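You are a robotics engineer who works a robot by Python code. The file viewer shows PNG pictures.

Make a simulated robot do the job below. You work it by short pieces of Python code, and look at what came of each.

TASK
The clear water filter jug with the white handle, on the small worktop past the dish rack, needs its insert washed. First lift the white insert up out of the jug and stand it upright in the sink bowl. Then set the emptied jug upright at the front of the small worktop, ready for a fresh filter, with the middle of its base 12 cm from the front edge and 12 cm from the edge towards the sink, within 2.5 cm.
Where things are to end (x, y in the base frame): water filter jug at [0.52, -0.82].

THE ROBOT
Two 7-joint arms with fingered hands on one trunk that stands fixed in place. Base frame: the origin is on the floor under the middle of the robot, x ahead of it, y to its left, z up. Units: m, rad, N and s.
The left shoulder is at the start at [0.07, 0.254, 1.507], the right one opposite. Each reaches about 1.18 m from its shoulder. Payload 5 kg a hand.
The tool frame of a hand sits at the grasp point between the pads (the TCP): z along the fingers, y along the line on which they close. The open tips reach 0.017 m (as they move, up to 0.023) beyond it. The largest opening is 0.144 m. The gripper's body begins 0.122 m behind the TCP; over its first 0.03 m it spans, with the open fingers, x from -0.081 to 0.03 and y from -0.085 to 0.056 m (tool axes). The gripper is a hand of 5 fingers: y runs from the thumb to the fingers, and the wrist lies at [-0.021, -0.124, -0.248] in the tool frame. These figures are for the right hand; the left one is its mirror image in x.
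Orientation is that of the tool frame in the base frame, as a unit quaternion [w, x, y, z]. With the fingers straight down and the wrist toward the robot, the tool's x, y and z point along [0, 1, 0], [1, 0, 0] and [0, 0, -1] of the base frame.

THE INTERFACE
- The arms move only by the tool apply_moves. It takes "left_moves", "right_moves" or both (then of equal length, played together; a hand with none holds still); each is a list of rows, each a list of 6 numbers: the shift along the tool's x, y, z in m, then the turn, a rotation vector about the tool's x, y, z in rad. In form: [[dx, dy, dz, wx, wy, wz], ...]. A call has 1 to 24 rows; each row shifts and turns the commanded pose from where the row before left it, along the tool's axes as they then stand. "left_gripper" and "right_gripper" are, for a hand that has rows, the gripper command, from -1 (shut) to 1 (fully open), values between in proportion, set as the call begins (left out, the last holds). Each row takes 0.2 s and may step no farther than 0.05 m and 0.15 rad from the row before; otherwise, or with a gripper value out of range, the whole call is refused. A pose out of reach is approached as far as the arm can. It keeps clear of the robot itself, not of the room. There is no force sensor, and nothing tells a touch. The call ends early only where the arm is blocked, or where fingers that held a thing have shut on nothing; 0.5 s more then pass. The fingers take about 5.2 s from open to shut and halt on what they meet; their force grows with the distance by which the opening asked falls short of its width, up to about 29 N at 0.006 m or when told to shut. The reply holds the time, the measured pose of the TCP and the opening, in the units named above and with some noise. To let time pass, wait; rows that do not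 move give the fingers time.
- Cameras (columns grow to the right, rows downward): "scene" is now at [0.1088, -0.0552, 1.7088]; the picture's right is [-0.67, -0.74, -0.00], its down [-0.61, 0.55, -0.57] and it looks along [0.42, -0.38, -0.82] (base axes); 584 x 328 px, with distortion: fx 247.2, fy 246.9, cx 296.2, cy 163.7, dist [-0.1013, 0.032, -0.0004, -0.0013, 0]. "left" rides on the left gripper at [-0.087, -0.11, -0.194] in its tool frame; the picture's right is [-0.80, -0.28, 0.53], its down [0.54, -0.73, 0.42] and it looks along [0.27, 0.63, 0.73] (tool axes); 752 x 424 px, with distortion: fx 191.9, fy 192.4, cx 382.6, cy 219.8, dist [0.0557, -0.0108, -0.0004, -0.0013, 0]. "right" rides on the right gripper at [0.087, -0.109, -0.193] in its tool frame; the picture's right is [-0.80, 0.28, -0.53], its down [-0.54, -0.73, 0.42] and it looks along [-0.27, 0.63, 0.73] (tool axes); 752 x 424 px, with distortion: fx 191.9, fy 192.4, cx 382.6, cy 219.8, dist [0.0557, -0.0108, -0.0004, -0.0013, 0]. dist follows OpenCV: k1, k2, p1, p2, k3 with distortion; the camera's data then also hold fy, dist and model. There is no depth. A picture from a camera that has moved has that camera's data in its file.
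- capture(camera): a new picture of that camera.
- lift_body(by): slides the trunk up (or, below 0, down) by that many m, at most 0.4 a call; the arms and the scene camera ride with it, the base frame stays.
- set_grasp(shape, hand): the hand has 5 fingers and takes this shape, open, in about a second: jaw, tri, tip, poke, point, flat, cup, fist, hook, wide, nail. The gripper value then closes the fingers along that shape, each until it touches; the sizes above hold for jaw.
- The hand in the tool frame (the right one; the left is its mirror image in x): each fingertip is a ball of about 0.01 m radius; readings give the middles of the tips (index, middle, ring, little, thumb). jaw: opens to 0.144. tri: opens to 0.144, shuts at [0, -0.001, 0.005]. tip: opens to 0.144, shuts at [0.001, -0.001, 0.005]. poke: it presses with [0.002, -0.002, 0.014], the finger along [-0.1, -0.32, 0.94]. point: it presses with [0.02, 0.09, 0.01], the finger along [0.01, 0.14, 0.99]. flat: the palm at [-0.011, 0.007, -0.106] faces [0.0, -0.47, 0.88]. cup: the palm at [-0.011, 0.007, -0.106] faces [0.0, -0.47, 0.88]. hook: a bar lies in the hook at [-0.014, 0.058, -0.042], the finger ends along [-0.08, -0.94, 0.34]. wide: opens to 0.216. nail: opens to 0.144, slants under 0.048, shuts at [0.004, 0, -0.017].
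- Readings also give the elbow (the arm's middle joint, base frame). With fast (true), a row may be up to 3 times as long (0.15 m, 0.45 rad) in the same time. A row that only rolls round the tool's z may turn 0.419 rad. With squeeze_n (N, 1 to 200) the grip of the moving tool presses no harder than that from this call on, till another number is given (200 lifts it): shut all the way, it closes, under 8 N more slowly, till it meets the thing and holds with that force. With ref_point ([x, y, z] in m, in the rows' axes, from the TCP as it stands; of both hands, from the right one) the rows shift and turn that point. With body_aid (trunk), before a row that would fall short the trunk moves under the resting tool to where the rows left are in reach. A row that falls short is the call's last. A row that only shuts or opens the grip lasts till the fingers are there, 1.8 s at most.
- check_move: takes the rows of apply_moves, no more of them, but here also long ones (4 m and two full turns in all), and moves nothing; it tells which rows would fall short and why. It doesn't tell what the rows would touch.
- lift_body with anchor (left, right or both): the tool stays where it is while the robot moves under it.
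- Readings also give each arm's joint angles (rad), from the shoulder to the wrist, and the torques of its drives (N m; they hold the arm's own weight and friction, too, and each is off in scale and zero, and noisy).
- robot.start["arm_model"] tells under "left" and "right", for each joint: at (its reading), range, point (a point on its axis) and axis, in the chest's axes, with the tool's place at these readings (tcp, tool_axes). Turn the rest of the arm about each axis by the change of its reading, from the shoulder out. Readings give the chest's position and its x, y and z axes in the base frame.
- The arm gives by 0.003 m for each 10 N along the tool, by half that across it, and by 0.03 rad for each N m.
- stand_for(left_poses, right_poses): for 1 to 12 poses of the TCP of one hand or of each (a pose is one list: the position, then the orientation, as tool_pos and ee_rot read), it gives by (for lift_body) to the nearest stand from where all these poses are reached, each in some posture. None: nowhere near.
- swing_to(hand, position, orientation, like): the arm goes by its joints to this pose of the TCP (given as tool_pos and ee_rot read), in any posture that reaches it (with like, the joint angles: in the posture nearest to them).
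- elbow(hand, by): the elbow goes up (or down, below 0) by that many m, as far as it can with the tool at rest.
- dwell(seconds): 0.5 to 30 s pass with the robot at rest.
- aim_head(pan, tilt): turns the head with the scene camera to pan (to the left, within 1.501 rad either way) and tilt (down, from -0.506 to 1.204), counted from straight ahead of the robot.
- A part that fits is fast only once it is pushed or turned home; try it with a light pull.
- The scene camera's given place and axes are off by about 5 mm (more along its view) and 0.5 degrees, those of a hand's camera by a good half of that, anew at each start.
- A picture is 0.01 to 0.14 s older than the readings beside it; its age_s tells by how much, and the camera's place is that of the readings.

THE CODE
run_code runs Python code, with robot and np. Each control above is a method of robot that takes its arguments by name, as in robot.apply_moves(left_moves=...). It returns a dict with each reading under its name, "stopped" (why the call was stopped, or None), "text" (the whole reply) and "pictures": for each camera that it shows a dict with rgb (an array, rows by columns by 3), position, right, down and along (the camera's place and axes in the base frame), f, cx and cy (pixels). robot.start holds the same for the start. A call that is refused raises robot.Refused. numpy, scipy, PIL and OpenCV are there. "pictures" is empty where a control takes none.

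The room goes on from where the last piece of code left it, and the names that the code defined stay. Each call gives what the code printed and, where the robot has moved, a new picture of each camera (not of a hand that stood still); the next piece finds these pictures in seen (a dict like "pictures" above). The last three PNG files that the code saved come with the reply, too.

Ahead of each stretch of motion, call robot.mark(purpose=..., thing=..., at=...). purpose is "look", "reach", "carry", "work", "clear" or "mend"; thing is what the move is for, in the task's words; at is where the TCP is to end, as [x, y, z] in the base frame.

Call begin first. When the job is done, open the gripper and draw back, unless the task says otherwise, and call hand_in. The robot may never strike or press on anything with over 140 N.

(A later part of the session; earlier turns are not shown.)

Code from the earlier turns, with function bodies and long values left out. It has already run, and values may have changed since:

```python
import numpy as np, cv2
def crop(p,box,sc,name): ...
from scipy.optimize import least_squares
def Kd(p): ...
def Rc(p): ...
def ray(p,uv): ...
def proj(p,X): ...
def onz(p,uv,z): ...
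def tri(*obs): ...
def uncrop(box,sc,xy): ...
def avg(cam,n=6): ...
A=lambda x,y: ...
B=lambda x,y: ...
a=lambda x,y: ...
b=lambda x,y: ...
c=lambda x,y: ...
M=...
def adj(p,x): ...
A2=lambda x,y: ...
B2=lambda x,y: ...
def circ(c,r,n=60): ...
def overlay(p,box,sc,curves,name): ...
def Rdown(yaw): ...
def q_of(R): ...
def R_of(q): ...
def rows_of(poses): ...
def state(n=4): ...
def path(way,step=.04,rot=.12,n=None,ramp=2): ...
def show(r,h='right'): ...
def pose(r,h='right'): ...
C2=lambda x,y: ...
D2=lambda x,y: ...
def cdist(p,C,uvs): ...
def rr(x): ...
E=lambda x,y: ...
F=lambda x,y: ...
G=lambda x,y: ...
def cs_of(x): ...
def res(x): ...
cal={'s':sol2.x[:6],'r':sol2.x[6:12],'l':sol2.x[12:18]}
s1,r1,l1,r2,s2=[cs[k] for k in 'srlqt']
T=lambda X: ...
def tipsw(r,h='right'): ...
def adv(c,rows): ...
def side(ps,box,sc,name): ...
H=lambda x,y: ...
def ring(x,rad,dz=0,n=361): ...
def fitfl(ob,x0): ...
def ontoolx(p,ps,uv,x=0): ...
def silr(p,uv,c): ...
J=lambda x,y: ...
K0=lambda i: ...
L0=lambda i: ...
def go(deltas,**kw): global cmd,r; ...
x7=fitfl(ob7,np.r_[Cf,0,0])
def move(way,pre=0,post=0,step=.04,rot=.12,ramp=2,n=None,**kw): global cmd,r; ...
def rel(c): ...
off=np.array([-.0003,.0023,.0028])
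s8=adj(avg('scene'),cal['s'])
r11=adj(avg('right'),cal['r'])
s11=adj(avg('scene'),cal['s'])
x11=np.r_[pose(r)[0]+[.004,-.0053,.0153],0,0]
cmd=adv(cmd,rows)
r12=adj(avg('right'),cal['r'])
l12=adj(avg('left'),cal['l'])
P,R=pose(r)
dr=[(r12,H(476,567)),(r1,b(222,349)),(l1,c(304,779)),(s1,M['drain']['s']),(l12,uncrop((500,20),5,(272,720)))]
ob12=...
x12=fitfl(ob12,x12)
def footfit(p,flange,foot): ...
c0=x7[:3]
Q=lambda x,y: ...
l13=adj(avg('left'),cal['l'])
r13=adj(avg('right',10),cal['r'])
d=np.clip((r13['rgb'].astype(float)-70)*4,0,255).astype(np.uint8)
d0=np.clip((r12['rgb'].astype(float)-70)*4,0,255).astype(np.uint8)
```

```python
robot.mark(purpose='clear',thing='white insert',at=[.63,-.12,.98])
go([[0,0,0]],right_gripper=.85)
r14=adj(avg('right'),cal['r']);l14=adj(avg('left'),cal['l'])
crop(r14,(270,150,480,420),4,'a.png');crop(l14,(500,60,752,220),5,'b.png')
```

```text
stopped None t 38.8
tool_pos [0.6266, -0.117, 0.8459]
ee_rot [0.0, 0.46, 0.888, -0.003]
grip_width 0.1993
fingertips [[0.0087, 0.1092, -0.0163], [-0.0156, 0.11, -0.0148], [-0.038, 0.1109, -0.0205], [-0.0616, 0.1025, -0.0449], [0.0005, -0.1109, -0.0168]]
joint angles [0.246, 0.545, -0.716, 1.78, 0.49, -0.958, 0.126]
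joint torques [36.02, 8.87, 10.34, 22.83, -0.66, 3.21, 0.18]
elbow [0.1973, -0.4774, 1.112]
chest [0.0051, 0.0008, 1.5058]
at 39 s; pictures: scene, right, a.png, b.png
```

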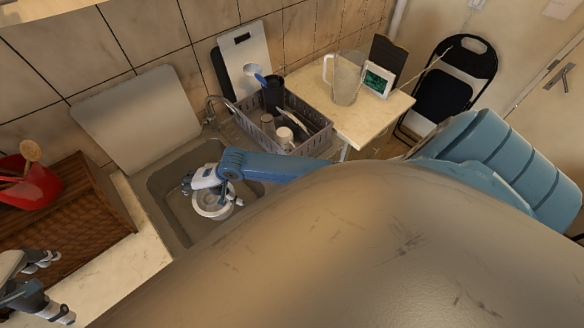

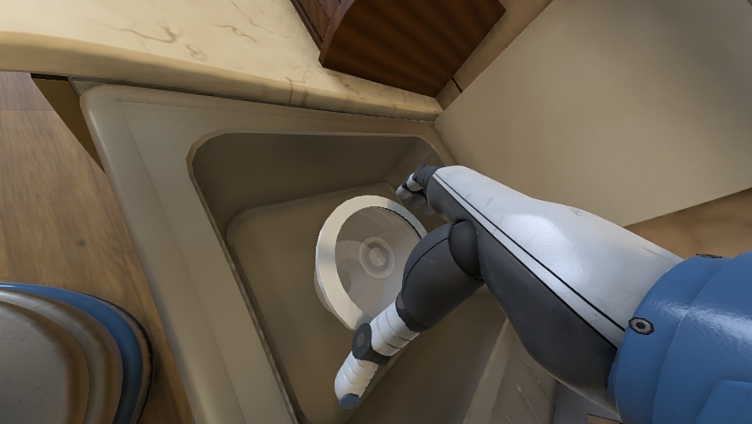

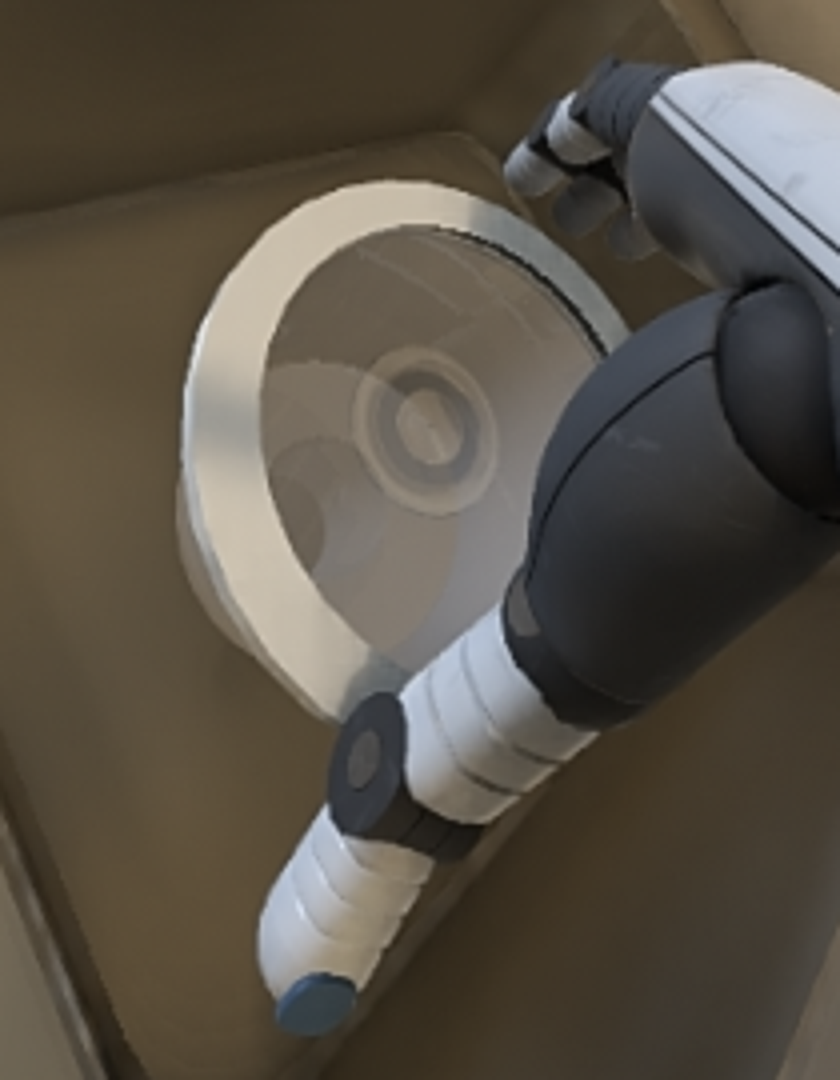

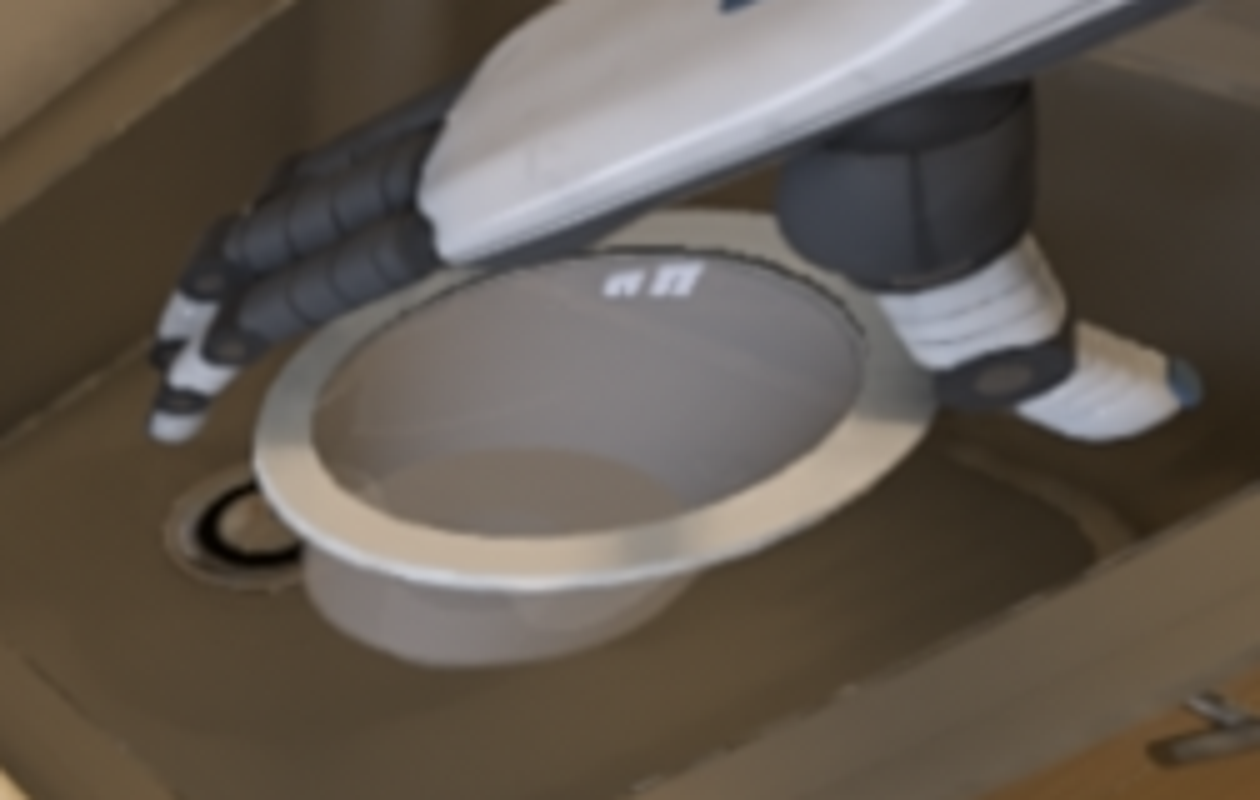

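```python
bj=[(r11,[H(*q) for q in [(48,745),(39,795),(48,840),(72,872),(105,890)]]),(s11,[D2(*q) for q in [(243,880),(262,922),(305,948),(365,957),(420,943),(455,905)]])]
fj=least_squares(lambda x:np.concatenate([cdist(p,circ([x[0],x[1],.877],.0623,361),u) for p,u in bj]),[.66,-.89]);print(fj.x,fj.fun)
Rj=Rdown(-18);Pj=np.r_[.659,-.889,0]+Rj.apply([.005,-.003,0])
hov=np.r_[Pj[:2],1.15]-off
way=[(cmd[0]+[0,0,.07],cmd[1]),([.615,-.19,1.05],Rdown(30)),([.595,-.40,1.16],Rdown(16)),([.60,-.66,1.18],Rdown(-3)),(hov,Rj)]
pp=path([cmd]+way,n=24,ramp=2);rows=rows_of(pp);mx=np.linalg.norm(np.array(rows)[:,:3],axis=1).max();print(mx)
ck=robot.check_move(right_moves=rows)['text'];print(ck[:100]);assert 'every row' in ck and mx<.05
robot.mark(purpose='reach',thing='water filter jug',at=[float(Pj[0]),float(Pj[1]),1.089])
r=robot.apply_moves(right_moves=rows);cmd=adv(cmd,rows);show(r)
r15=adj(avg('right'),cal['r']);s15=adj(avg('scene'),cal['s'])
xj=np.r_[.659,-.889,1.104,0,0];cv=[ring(xj,.0765,0,60),ring(xj,.0623,-.228,60)]
overlay(r15,(270,190,430,360),6,cv,'a.png');overlay(s15,(305,0,405,115),9,cv,'b.png')
```

```text
[ 0.6562 -0.8892] [ 0.3403  0.3807  0.4949  0.2314 -0.2533 -1.1148 -1.0402 -1.0057 -1.041  -0.9428  0.0161]
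0.04698521081256623
every row is in reach
right fingertips at the last pose, as now bent (base frame): [[0.765, -0.908, 
stopped None t 44.8
tool_pos [0.6588, -0.8828, 1.1495]
ee_rot [0.0, 0.809, 0.588, -0.001]
grip_width 0.1988
fingertips [[0.0089, 0.1108, -0.0163], [-0.0156, 0.11, -0.0148], [-0.038, 0.1109, -0.0205], [-0.0631, 0.1058, -0.0487], [0.0005, -0.1109, -0.0168]]
joint angles [0.175, 1.234, 0.066, 1.257, 1.178, -1.044, -0.009]
joint torques [31.51, 53.48, 16.61, 11.3, -0.19, 3.23, 0.17]
elbow [0.1314, -0.6949, 1.3623]
chest [0.0045, -0.0027, 1.5062]
at 45 s; pictures: scene, right, a.png, b.png
```

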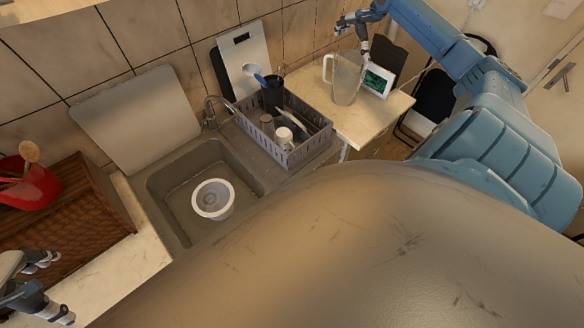

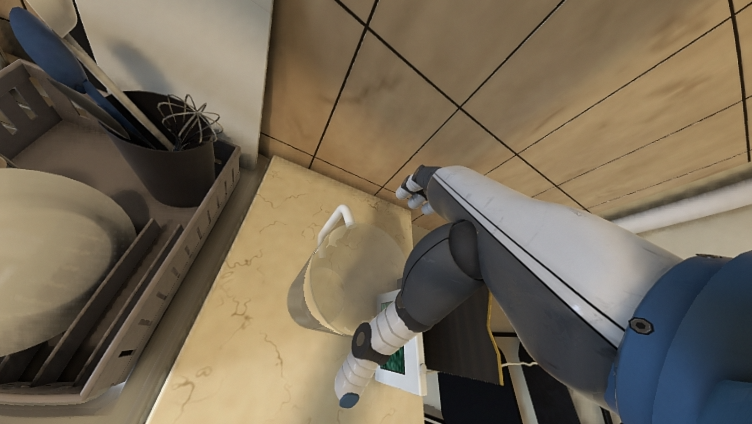

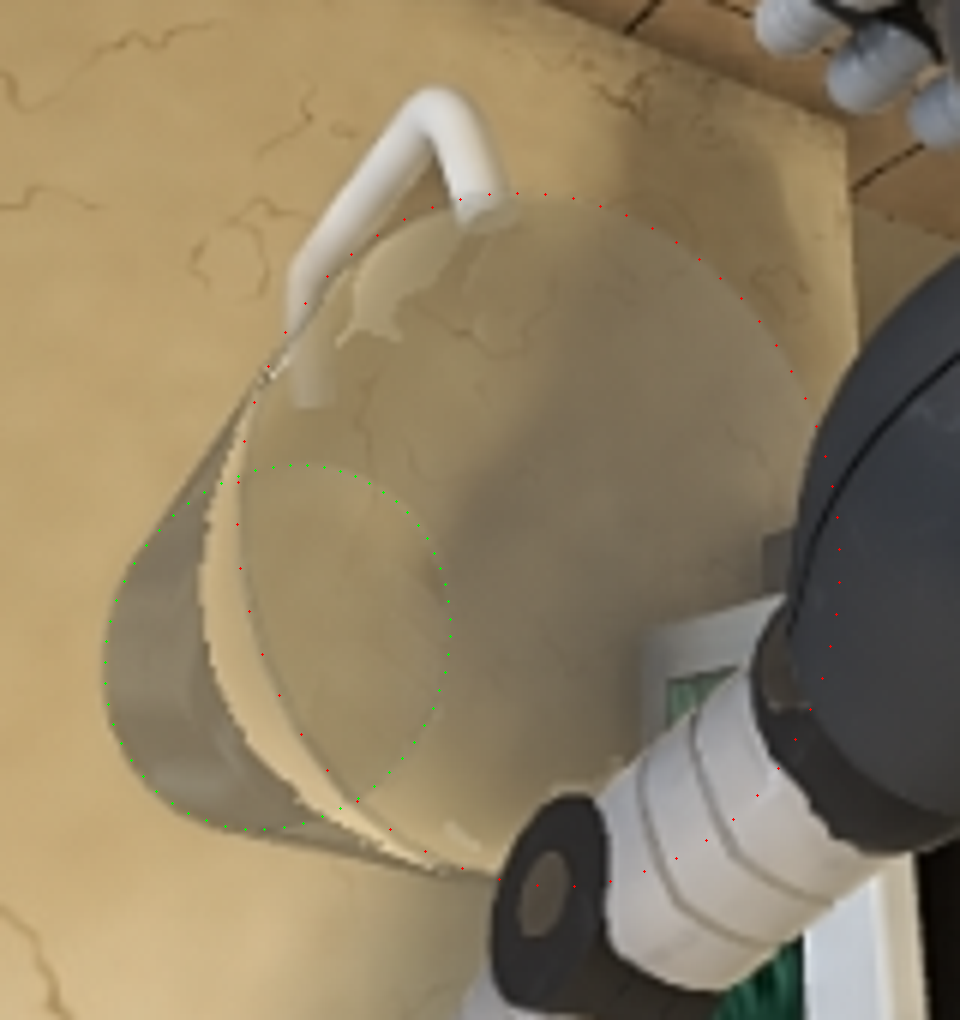

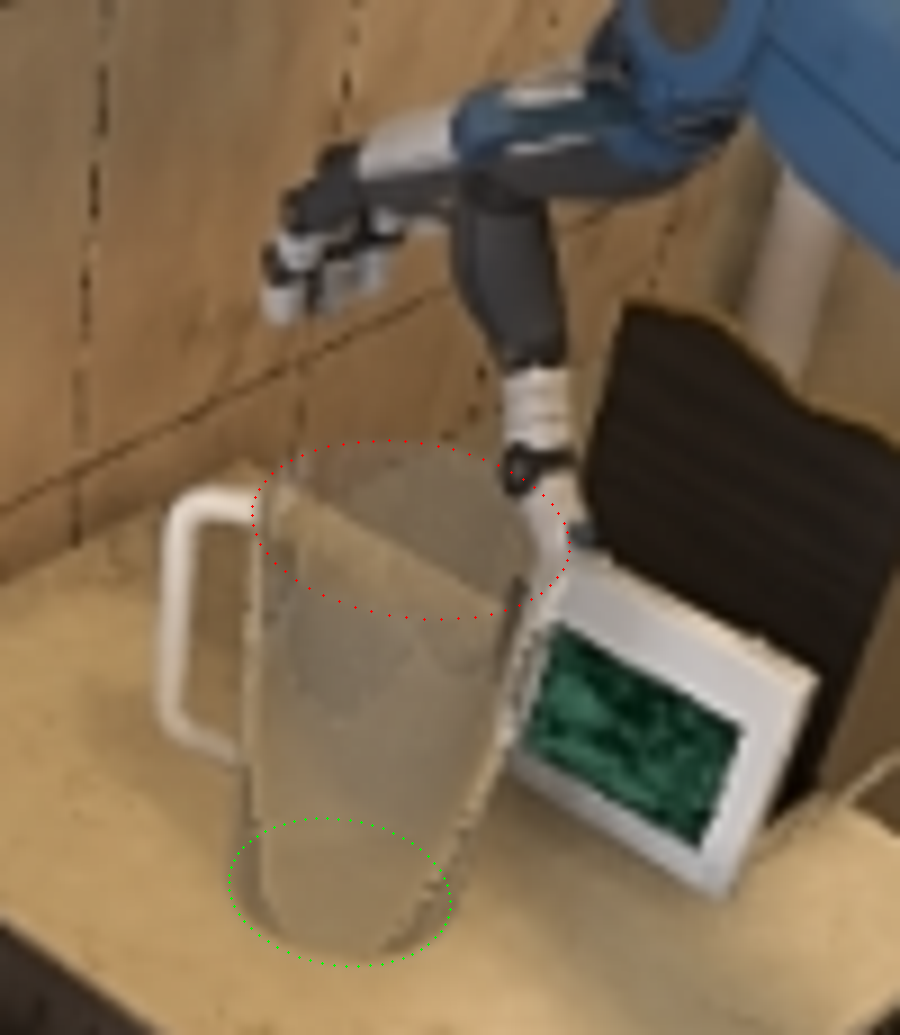

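```python
tgt=cmd[0]+(np.r_[Pj[:2],1.0865]-pose(r)[0])+[.001,0,0]
move([(tgt,Rj)],step=.02,right_gripper=.68)
rel(xj)
go([[0,0,0]],right_gripper=-1,squeeze_n=15);rel(xj)
r16=adj(avg('right'),cal['r']);r16=adj(avg('right'),cal['r']);s16=adj(avg('scene'),cal['s'])
overlay(r16,(270,150,480,400),5,cv+[tipsw(r)],'a.png');overlay(s16,(305,0,405,115),9,cv,'b.png')
```

```text
6 rows; cmd [ 0.6579 -0.8861  1.0842]
stopped None t 46.4
tool_pos [0.6578, -0.8836, 1.0867]
ee_rot [-0.001, 0.809, 0.588, -0.001]
grip_width 0.1816
fingertips [[0.008, 0.1004, -0.0082], [-0.0158, 0.1011, -0.0069], [-0.0385, 0.102, -0.0131], [-0.062, 0.0977, -0.04], [0.0003, -0.1025, -0.0086]]
joint angles [0.161, 1.169, 0.042, 1.208, 1.15, -0.97, -0.047]
joint torques [30.9, 52.56, 16.24, 12.34, -0.26, 3.44, 0.18]
elbow [0.1326, -0.6874, 1.3316]
chest [0.0046, -0.0028, 1.5062]
[[  0.0984  -0.0094 -10.5261]
 [  0.0989  -0.0107 -24.3811]
 [  0.1048  -0.0045 -36.7522]
 [  0.1109   0.0225 -49.0378]
 [  0.1054  -0.0084 159.2642]]
stopped None t 48.7
tool_pos [0.6581, -0.8835, 1.0857]
ee_rot [0.001, 0.808, 0.589, 0.0]
grip_width 0.1521
fingertips [[0.0087, 0.0886, 0.0001], [-0.0163, 0.084, 0.0051], [-0.0382, 0.0814, -0.0006], [-0.0601, 0.0752, -0.0236], [0.0001, -0.0817, 0.0014]]
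joint angles [0.159, 1.169, 0.044, 1.208, 1.15, -0.967, -0.049]
joint torques [30.13, 51.38, 14.96, 11.3, -0.33, 2.61, 0.11]
elbow [0.1326, -0.6874, 1.3316]
chest [0.0046, -0.0026, 1.5061]
[[  0.0871  -0.0183  -8.7993]
 [  0.0823  -0.0232 -25.7468]
 [  0.0856  -0.0175 -40.6739]
 [  0.0912   0.0055 -55.013 ]
 [  0.0844  -0.0198 158.7443]]
at 49 s; pictures: scene, right, a.png, b.png
```

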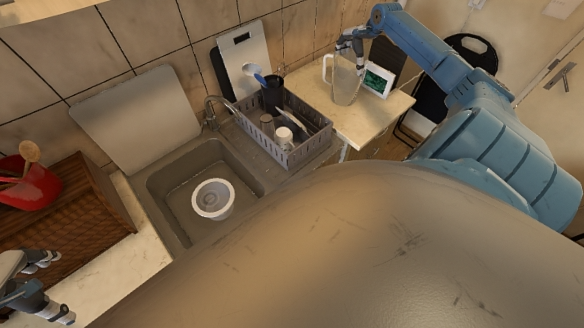

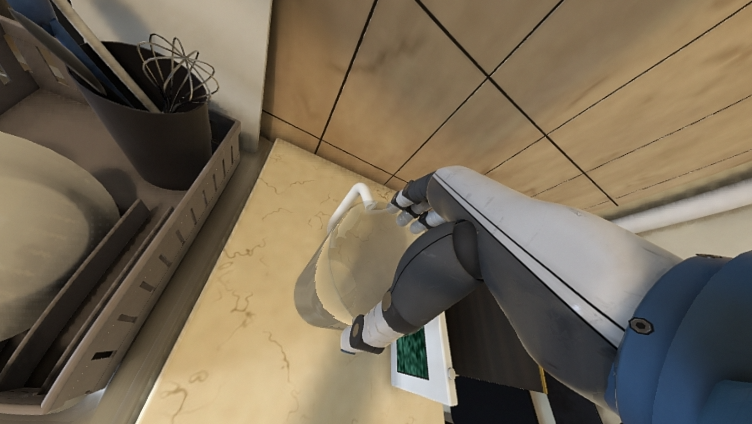

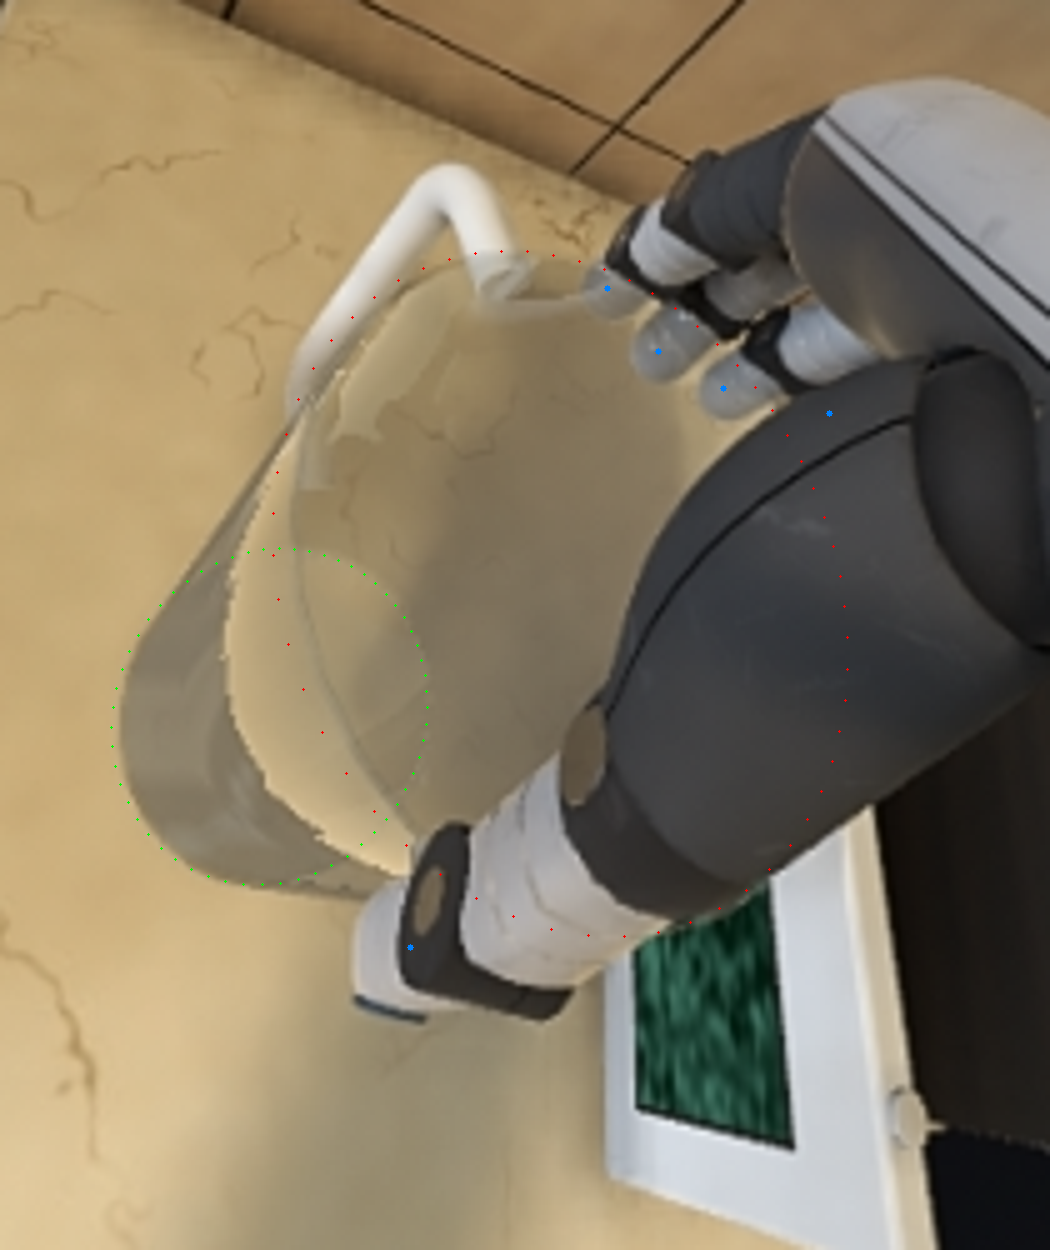

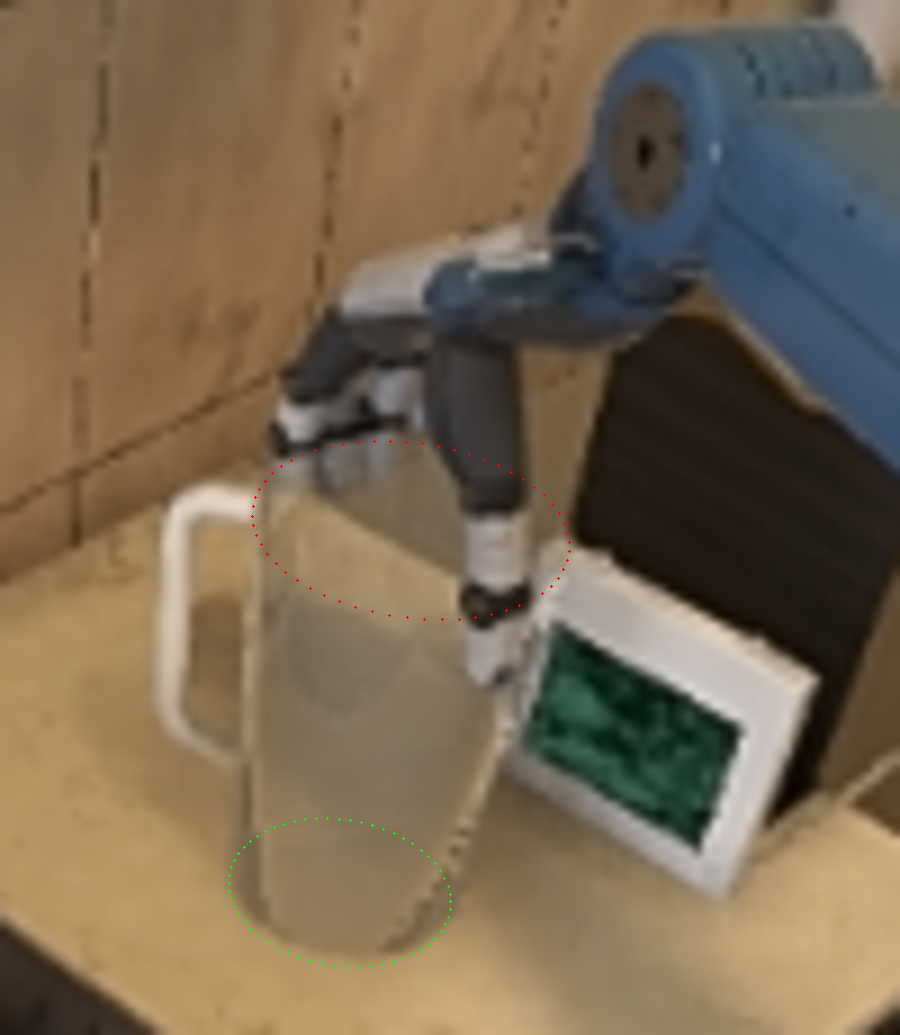

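```python
g0=cmd[0].copy();Pgrip=pose(r)[0];dl=np.array([.5205-.659,-.8205+.889,0])
robot.mark(purpose='carry',thing='water filter jug',at=(Pgrip+dl).tolist())
move([(g0+[0,0,.02],Rj),(g0+dl*.5+[0,0,.035],Rj),(g0+dl+[0,0,.02],Rj)],step=.018,ramp=3)
r17=adj(avg('right'),cal['r']);r17=adj(avg('right'),cal['r']);s17=adj(avg('scene'),cal['s'])
xk=np.r_[xj[:3]+pose(r)[0]-Pgrip,0,0];print(xk);cv2_=[ring(xk,.0765,0,60),ring(xk,.0623,-.228,60)]
side([r16,r17],(285,175,425,365),6,'a.png');overlay(s17,(320,20,420,150),8,cv2_,'b.png')
```

```text
13 rows; cmd [ 0.5194 -0.8176  1.1042]
stopped None t 51.6
tool_pos [0.5185, -0.8166, 1.1061]
ee_rot [0.0, 0.809, 0.588, -0.001]
grip_width 0.1412
fingertips [[0.0087, 0.0886, 0.0001], [-0.0163, 0.084, 0.0051], [-0.0392, 0.0819, 0.0002], [-0.0601, 0.0752, -0.0236], [-0.0002, -0.0832, 0.0016]]
joint angles [-0.466, 0.99, 0.714, 1.703, 1.03, -1.136, 0.061]
joint torques [17.68, 46.59, 18.27, 14.44, -0.34, 3.84, 0.2]
elbow [-0.0134, -0.6545, 1.283]
chest [0.0038, -0.0037, 1.5065]
[ 0.5194 -0.8221  1.1244  0.      0.    ]
at 52 s; pictures: scene, right, a.png, b.png
```

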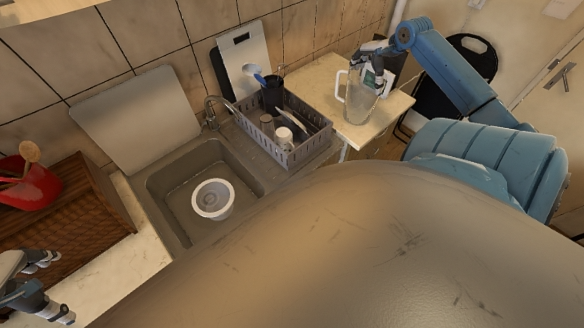

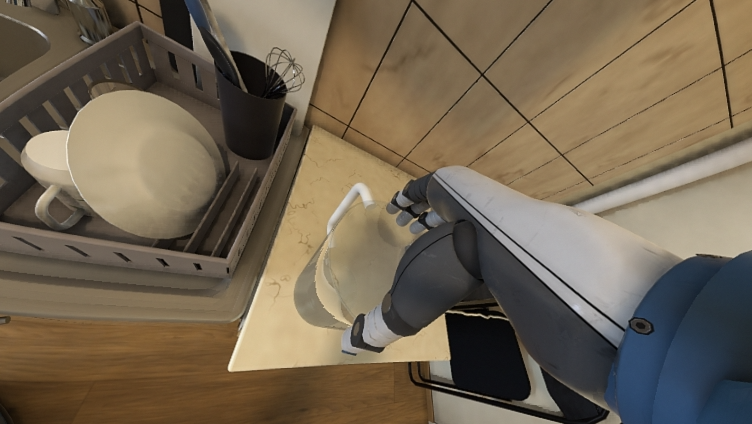

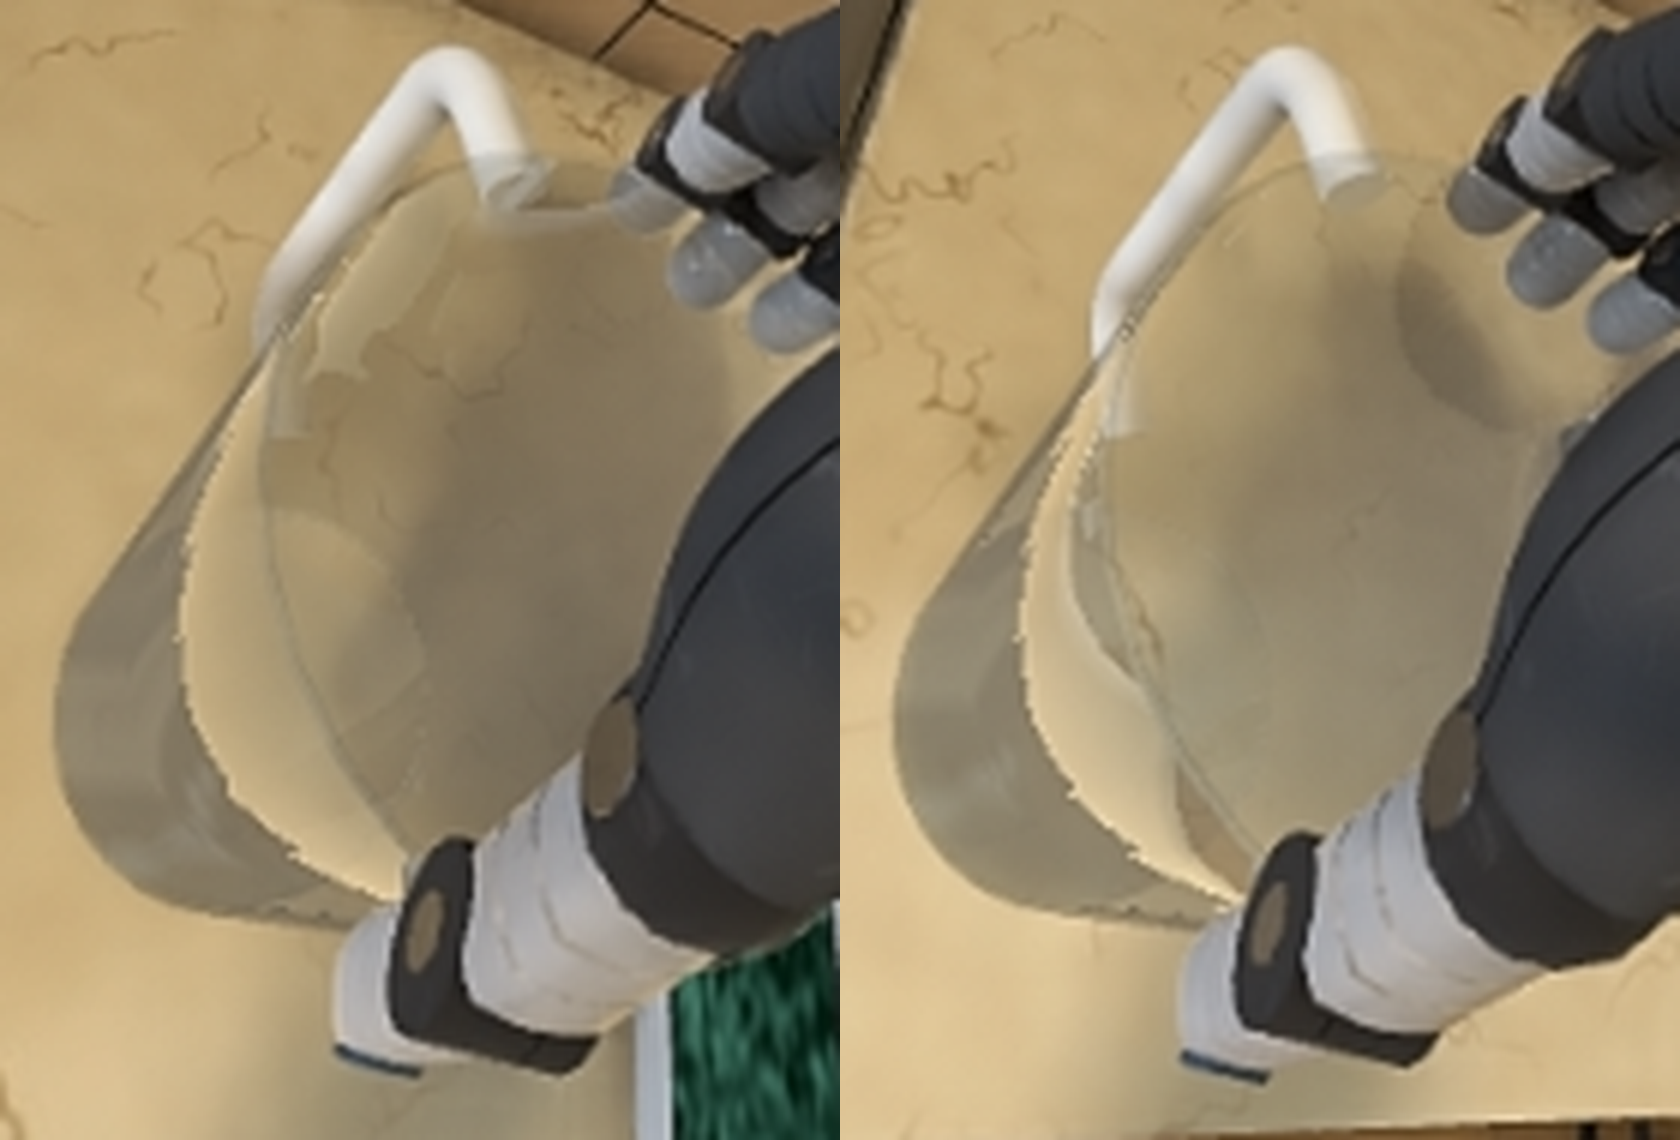

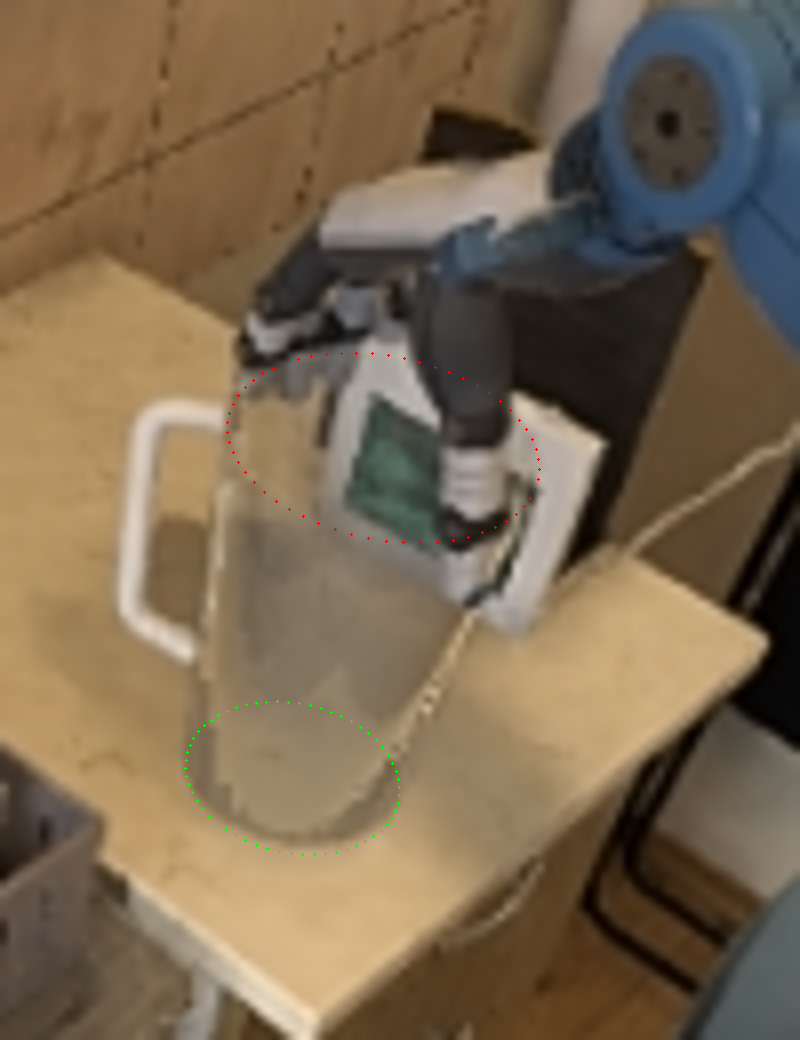

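```python
print('corner',onz(r17,(228.5,371),.876),'front',onz(r17,(400,362),.876),'side',onz(r17,(270,252),.876))
go([[.0005,.0005,-.004],[.0005,.0005,-.006],[0,0,-.005],[0,0,-.003],[0,0,-.002],[0,0,-.0012]])
assert abs(r['right_tool_pos'][2]-Pgrip[2])<.003
robot.mark(purpose='clear',thing='water filter jug',at=[.40,-.78,1.2])
go([[0,0,0]],right_gripper=.75)
```

```text
corner [ 0.402  -0.7046  0.876 ] front [ 0.3988 -1.0133  0.876 ] side [ 0.5822 -0.7032  0.876 ]
stopped None t 53.1
tool_pos [0.5201, -0.8132, 1.0868]
ee_rot [0.002, 0.808, 0.589, -0.002]
grip_width 0.1403
fingertips [[0.0087, 0.0886, 0.0001], [-0.015, 0.0841, 0.0047], [-0.0392, 0.0819, 0.0002], [-0.0601, 0.0752, -0.0236], [-0.0002, -0.0832, 0.0016]]
joint angles [-0.461, 0.974, 0.684, 1.689, 1.016, -1.105, 0.054]
joint torques [12.72, 41.98, 16.07, 12.87, -0.69, 3.24, 0.21]
elbow [-0.0119, -0.6528, 1.2745]
chest [0.0043, -0.002, 1.5074]
stopped None t 55.0
tool_pos [0.52, -0.8138, 1.0836]
ee_rot [0.001, 0.809, 0.588, -0.001]
grip_width 0.192
fingertips [[0.0088, 0.1131, -0.0191], [-0.0153, 0.105, -0.0104], [-0.039, 0.1051, -0.0148], [-0.0606, 0.0975, -0.0403], [0.0006, -0.1054, -0.0098]]
joint angles [-0.459, 0.972, 0.681, 1.688, 1.018, -1.103, 0.054]
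joint torques [14.41, 43.54, 16.77, 13.78, -0.46, 3.23, 0.15]
elbow [-0.0152, -0.6536, 1.2766]
chest [0.0047, -0.0022, 1.5078]
at 55 s; pictures: scene, right
```

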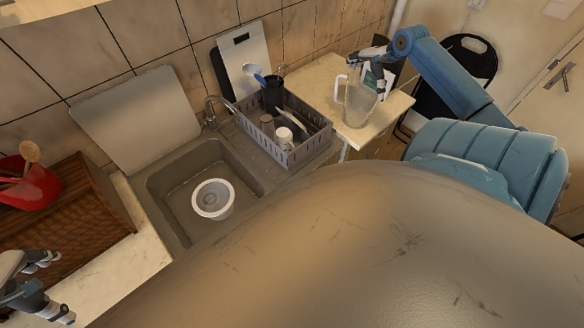

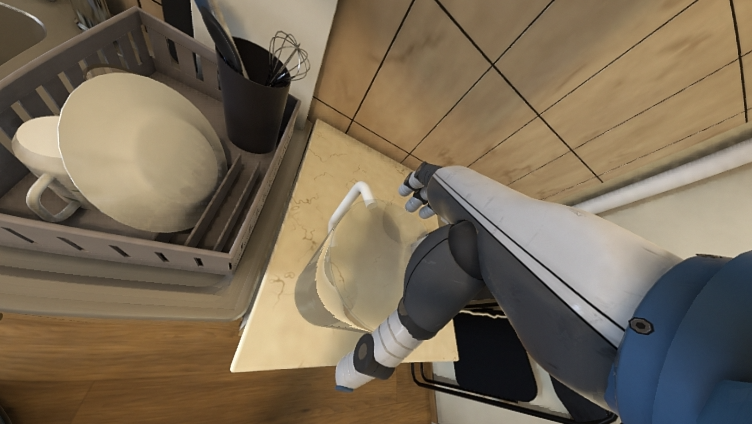

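```python
r18=adj(avg('right'),cal['r'])
xt=np.r_[.52,-.82,1.104,0,0];cv=[ring(xt,.0765,0,60),ring(xt,.0623,-.228,60)]
overlay(r18,(215,160,475,400),4,cv,'a.png')
c0=cmd[0].copy();way=[(c0+[0,0,.06],Rj),(c0+[-.04,.005,.11],Rj),(c0+[-.13,.02,.125],Rj)]
ck=robot.check_move(right_moves=rows_of(path([cmd]+way,step=.03)))['text'];print(ck[:60]);assert 'every row' in ck
robot.mark(purpose='clear',thing='water filter jug',at=way[-1][0].tolist())
move(way,step=.03)
r19=adj(avg('right'),cal['r']);s19=adj(avg('scene'),cal['s']);l19=adj(avg('left'),cal['l'])
overlay(s19,(130,10,430,250),4,cv,'b.png');crop(l19,(450,20,752,260),4,'c.png')
```

```text
every row is in reach
right fingertips at the last pose, as 
10 rows; cmd [ 0.3904 -0.7966  1.208 ]
stopped None t 57.5
tool_pos [0.3909, -0.7944, 1.2097]
ee_rot [0.001, 0.808, 0.589, 0.0]
grip_width 0.1886
fingertips [[0.0085, 0.1038, -0.0107], [-0.0153, 0.105, -0.0104], [-0.0393, 0.1049, -0.0159], [-0.0606, 0.0975, -0.0403], [-0.0008, -0.1058, -0.0098]]
joint angles [-0.632, 0.826, 1.15, 1.974, 1.121, -1.431, -0.016]
joint torques [1.25, 37.17, 14.53, 12.03, -0.17, 3.27, 0.23]
elbow [-0.0906, -0.6188, 1.2632]
chest [0.0029, -0.0021, 1.5071]
at 58 s; pictures: scene, right, a.png, b.png, c.png
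```

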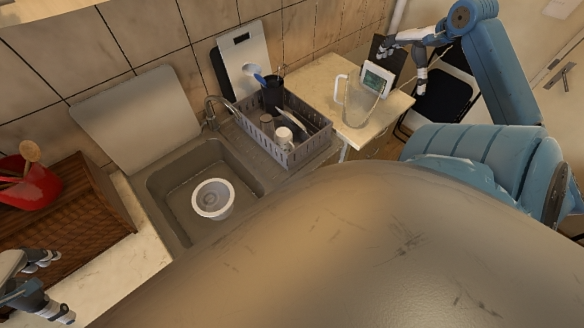

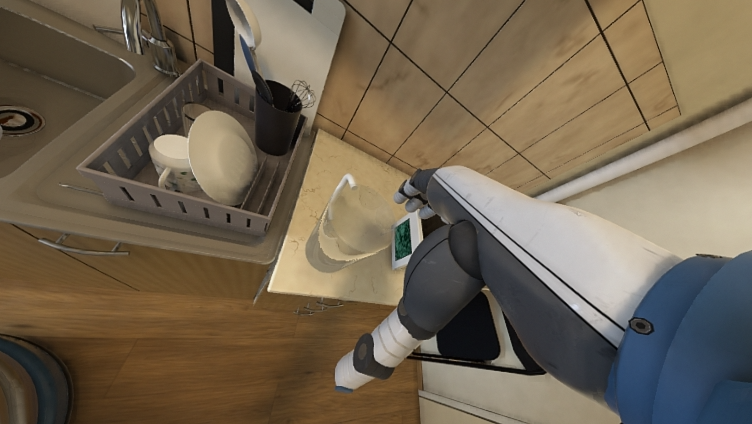

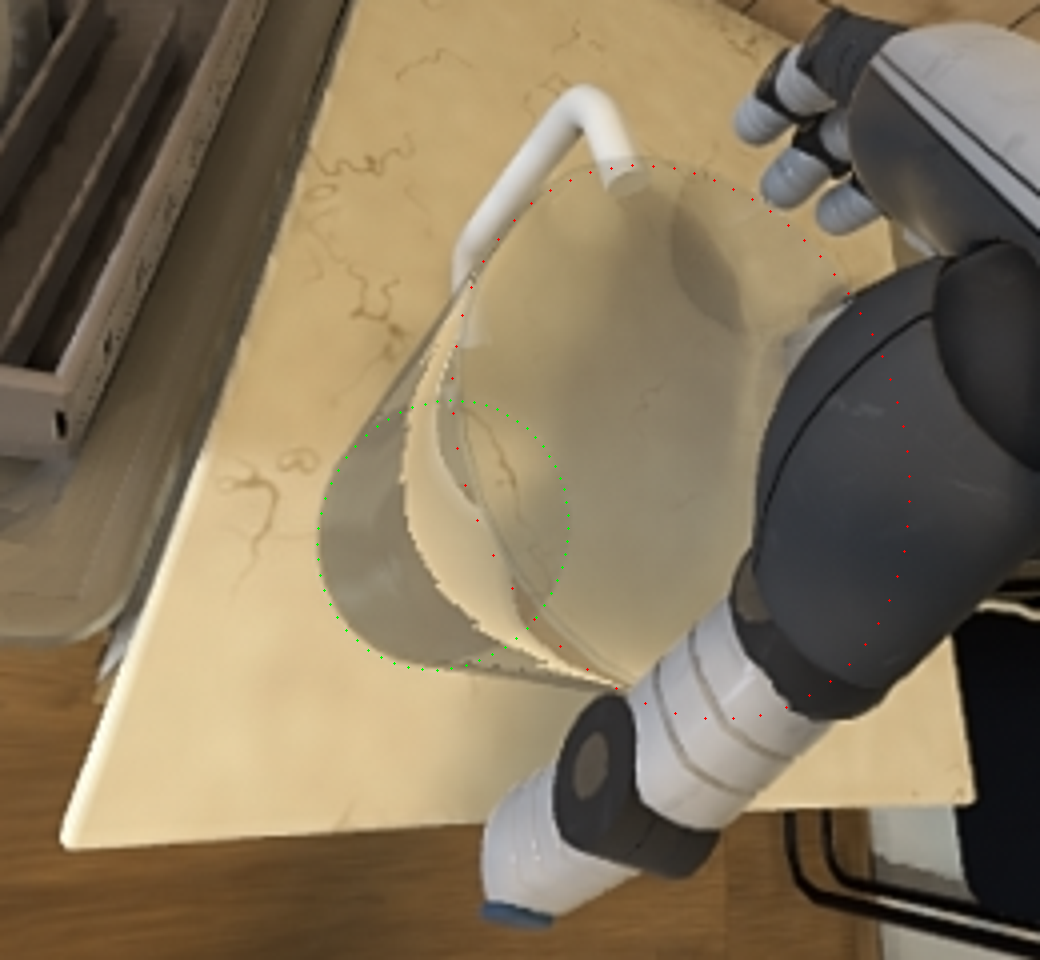

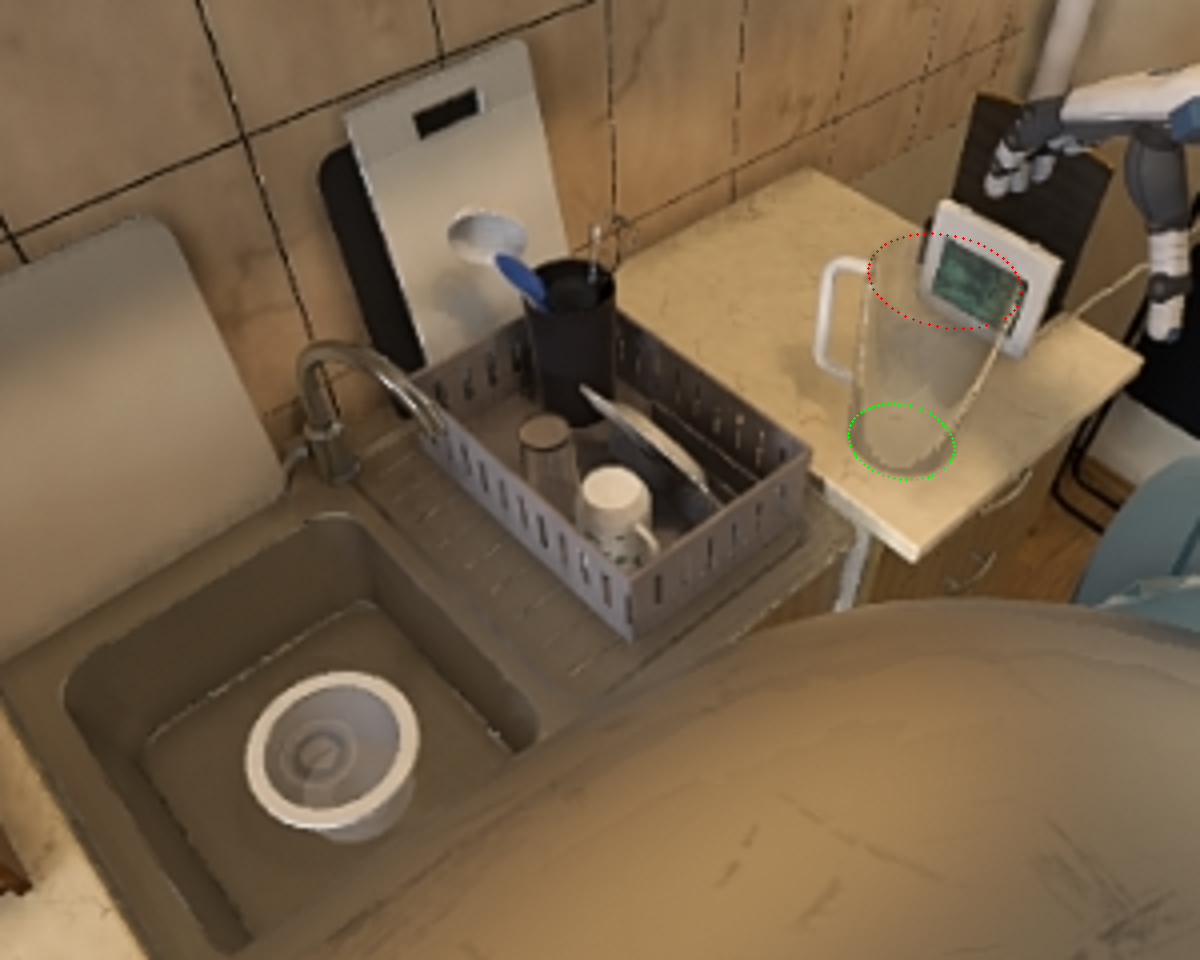

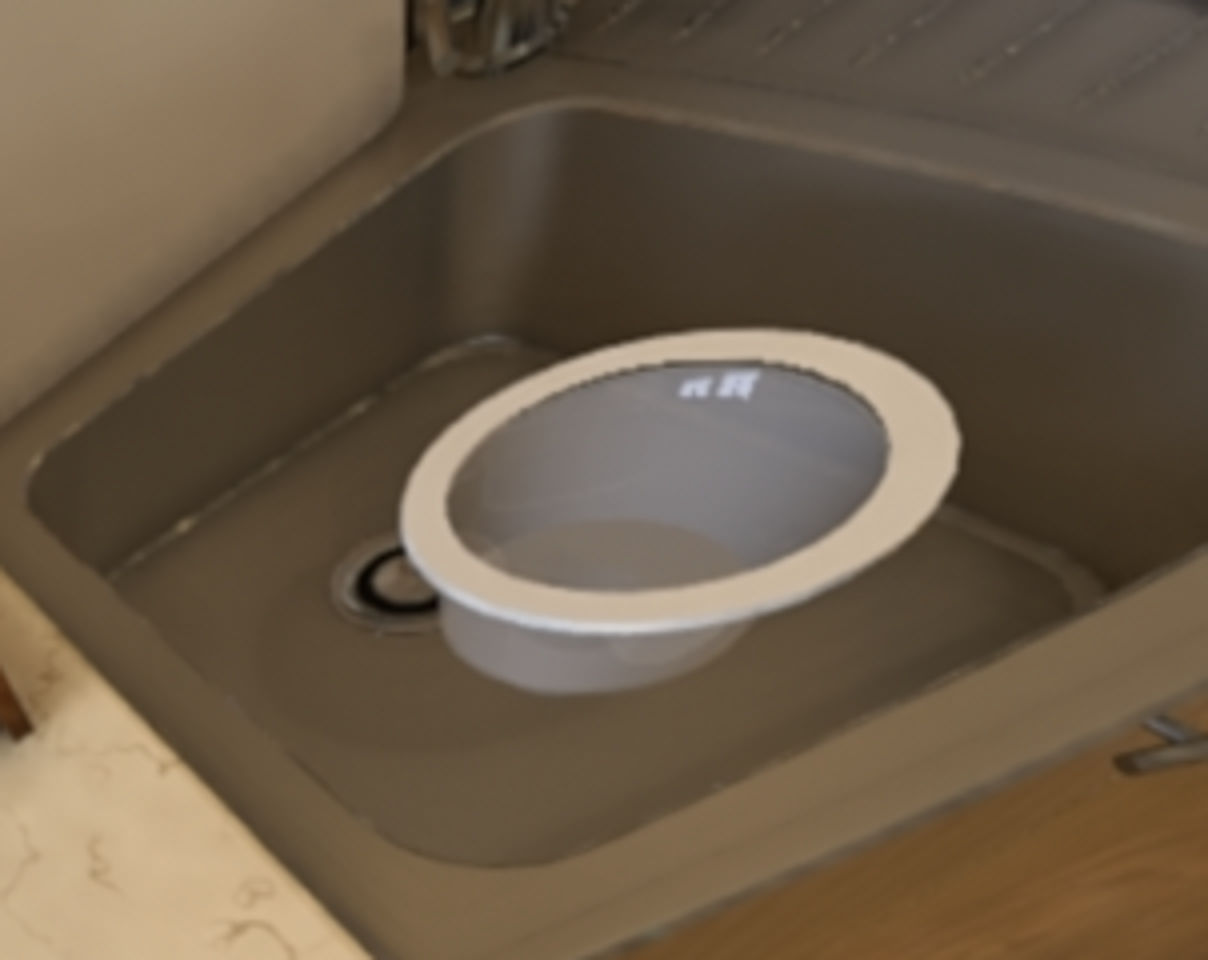

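Request:
hand_in()

```text
Handed in.
```

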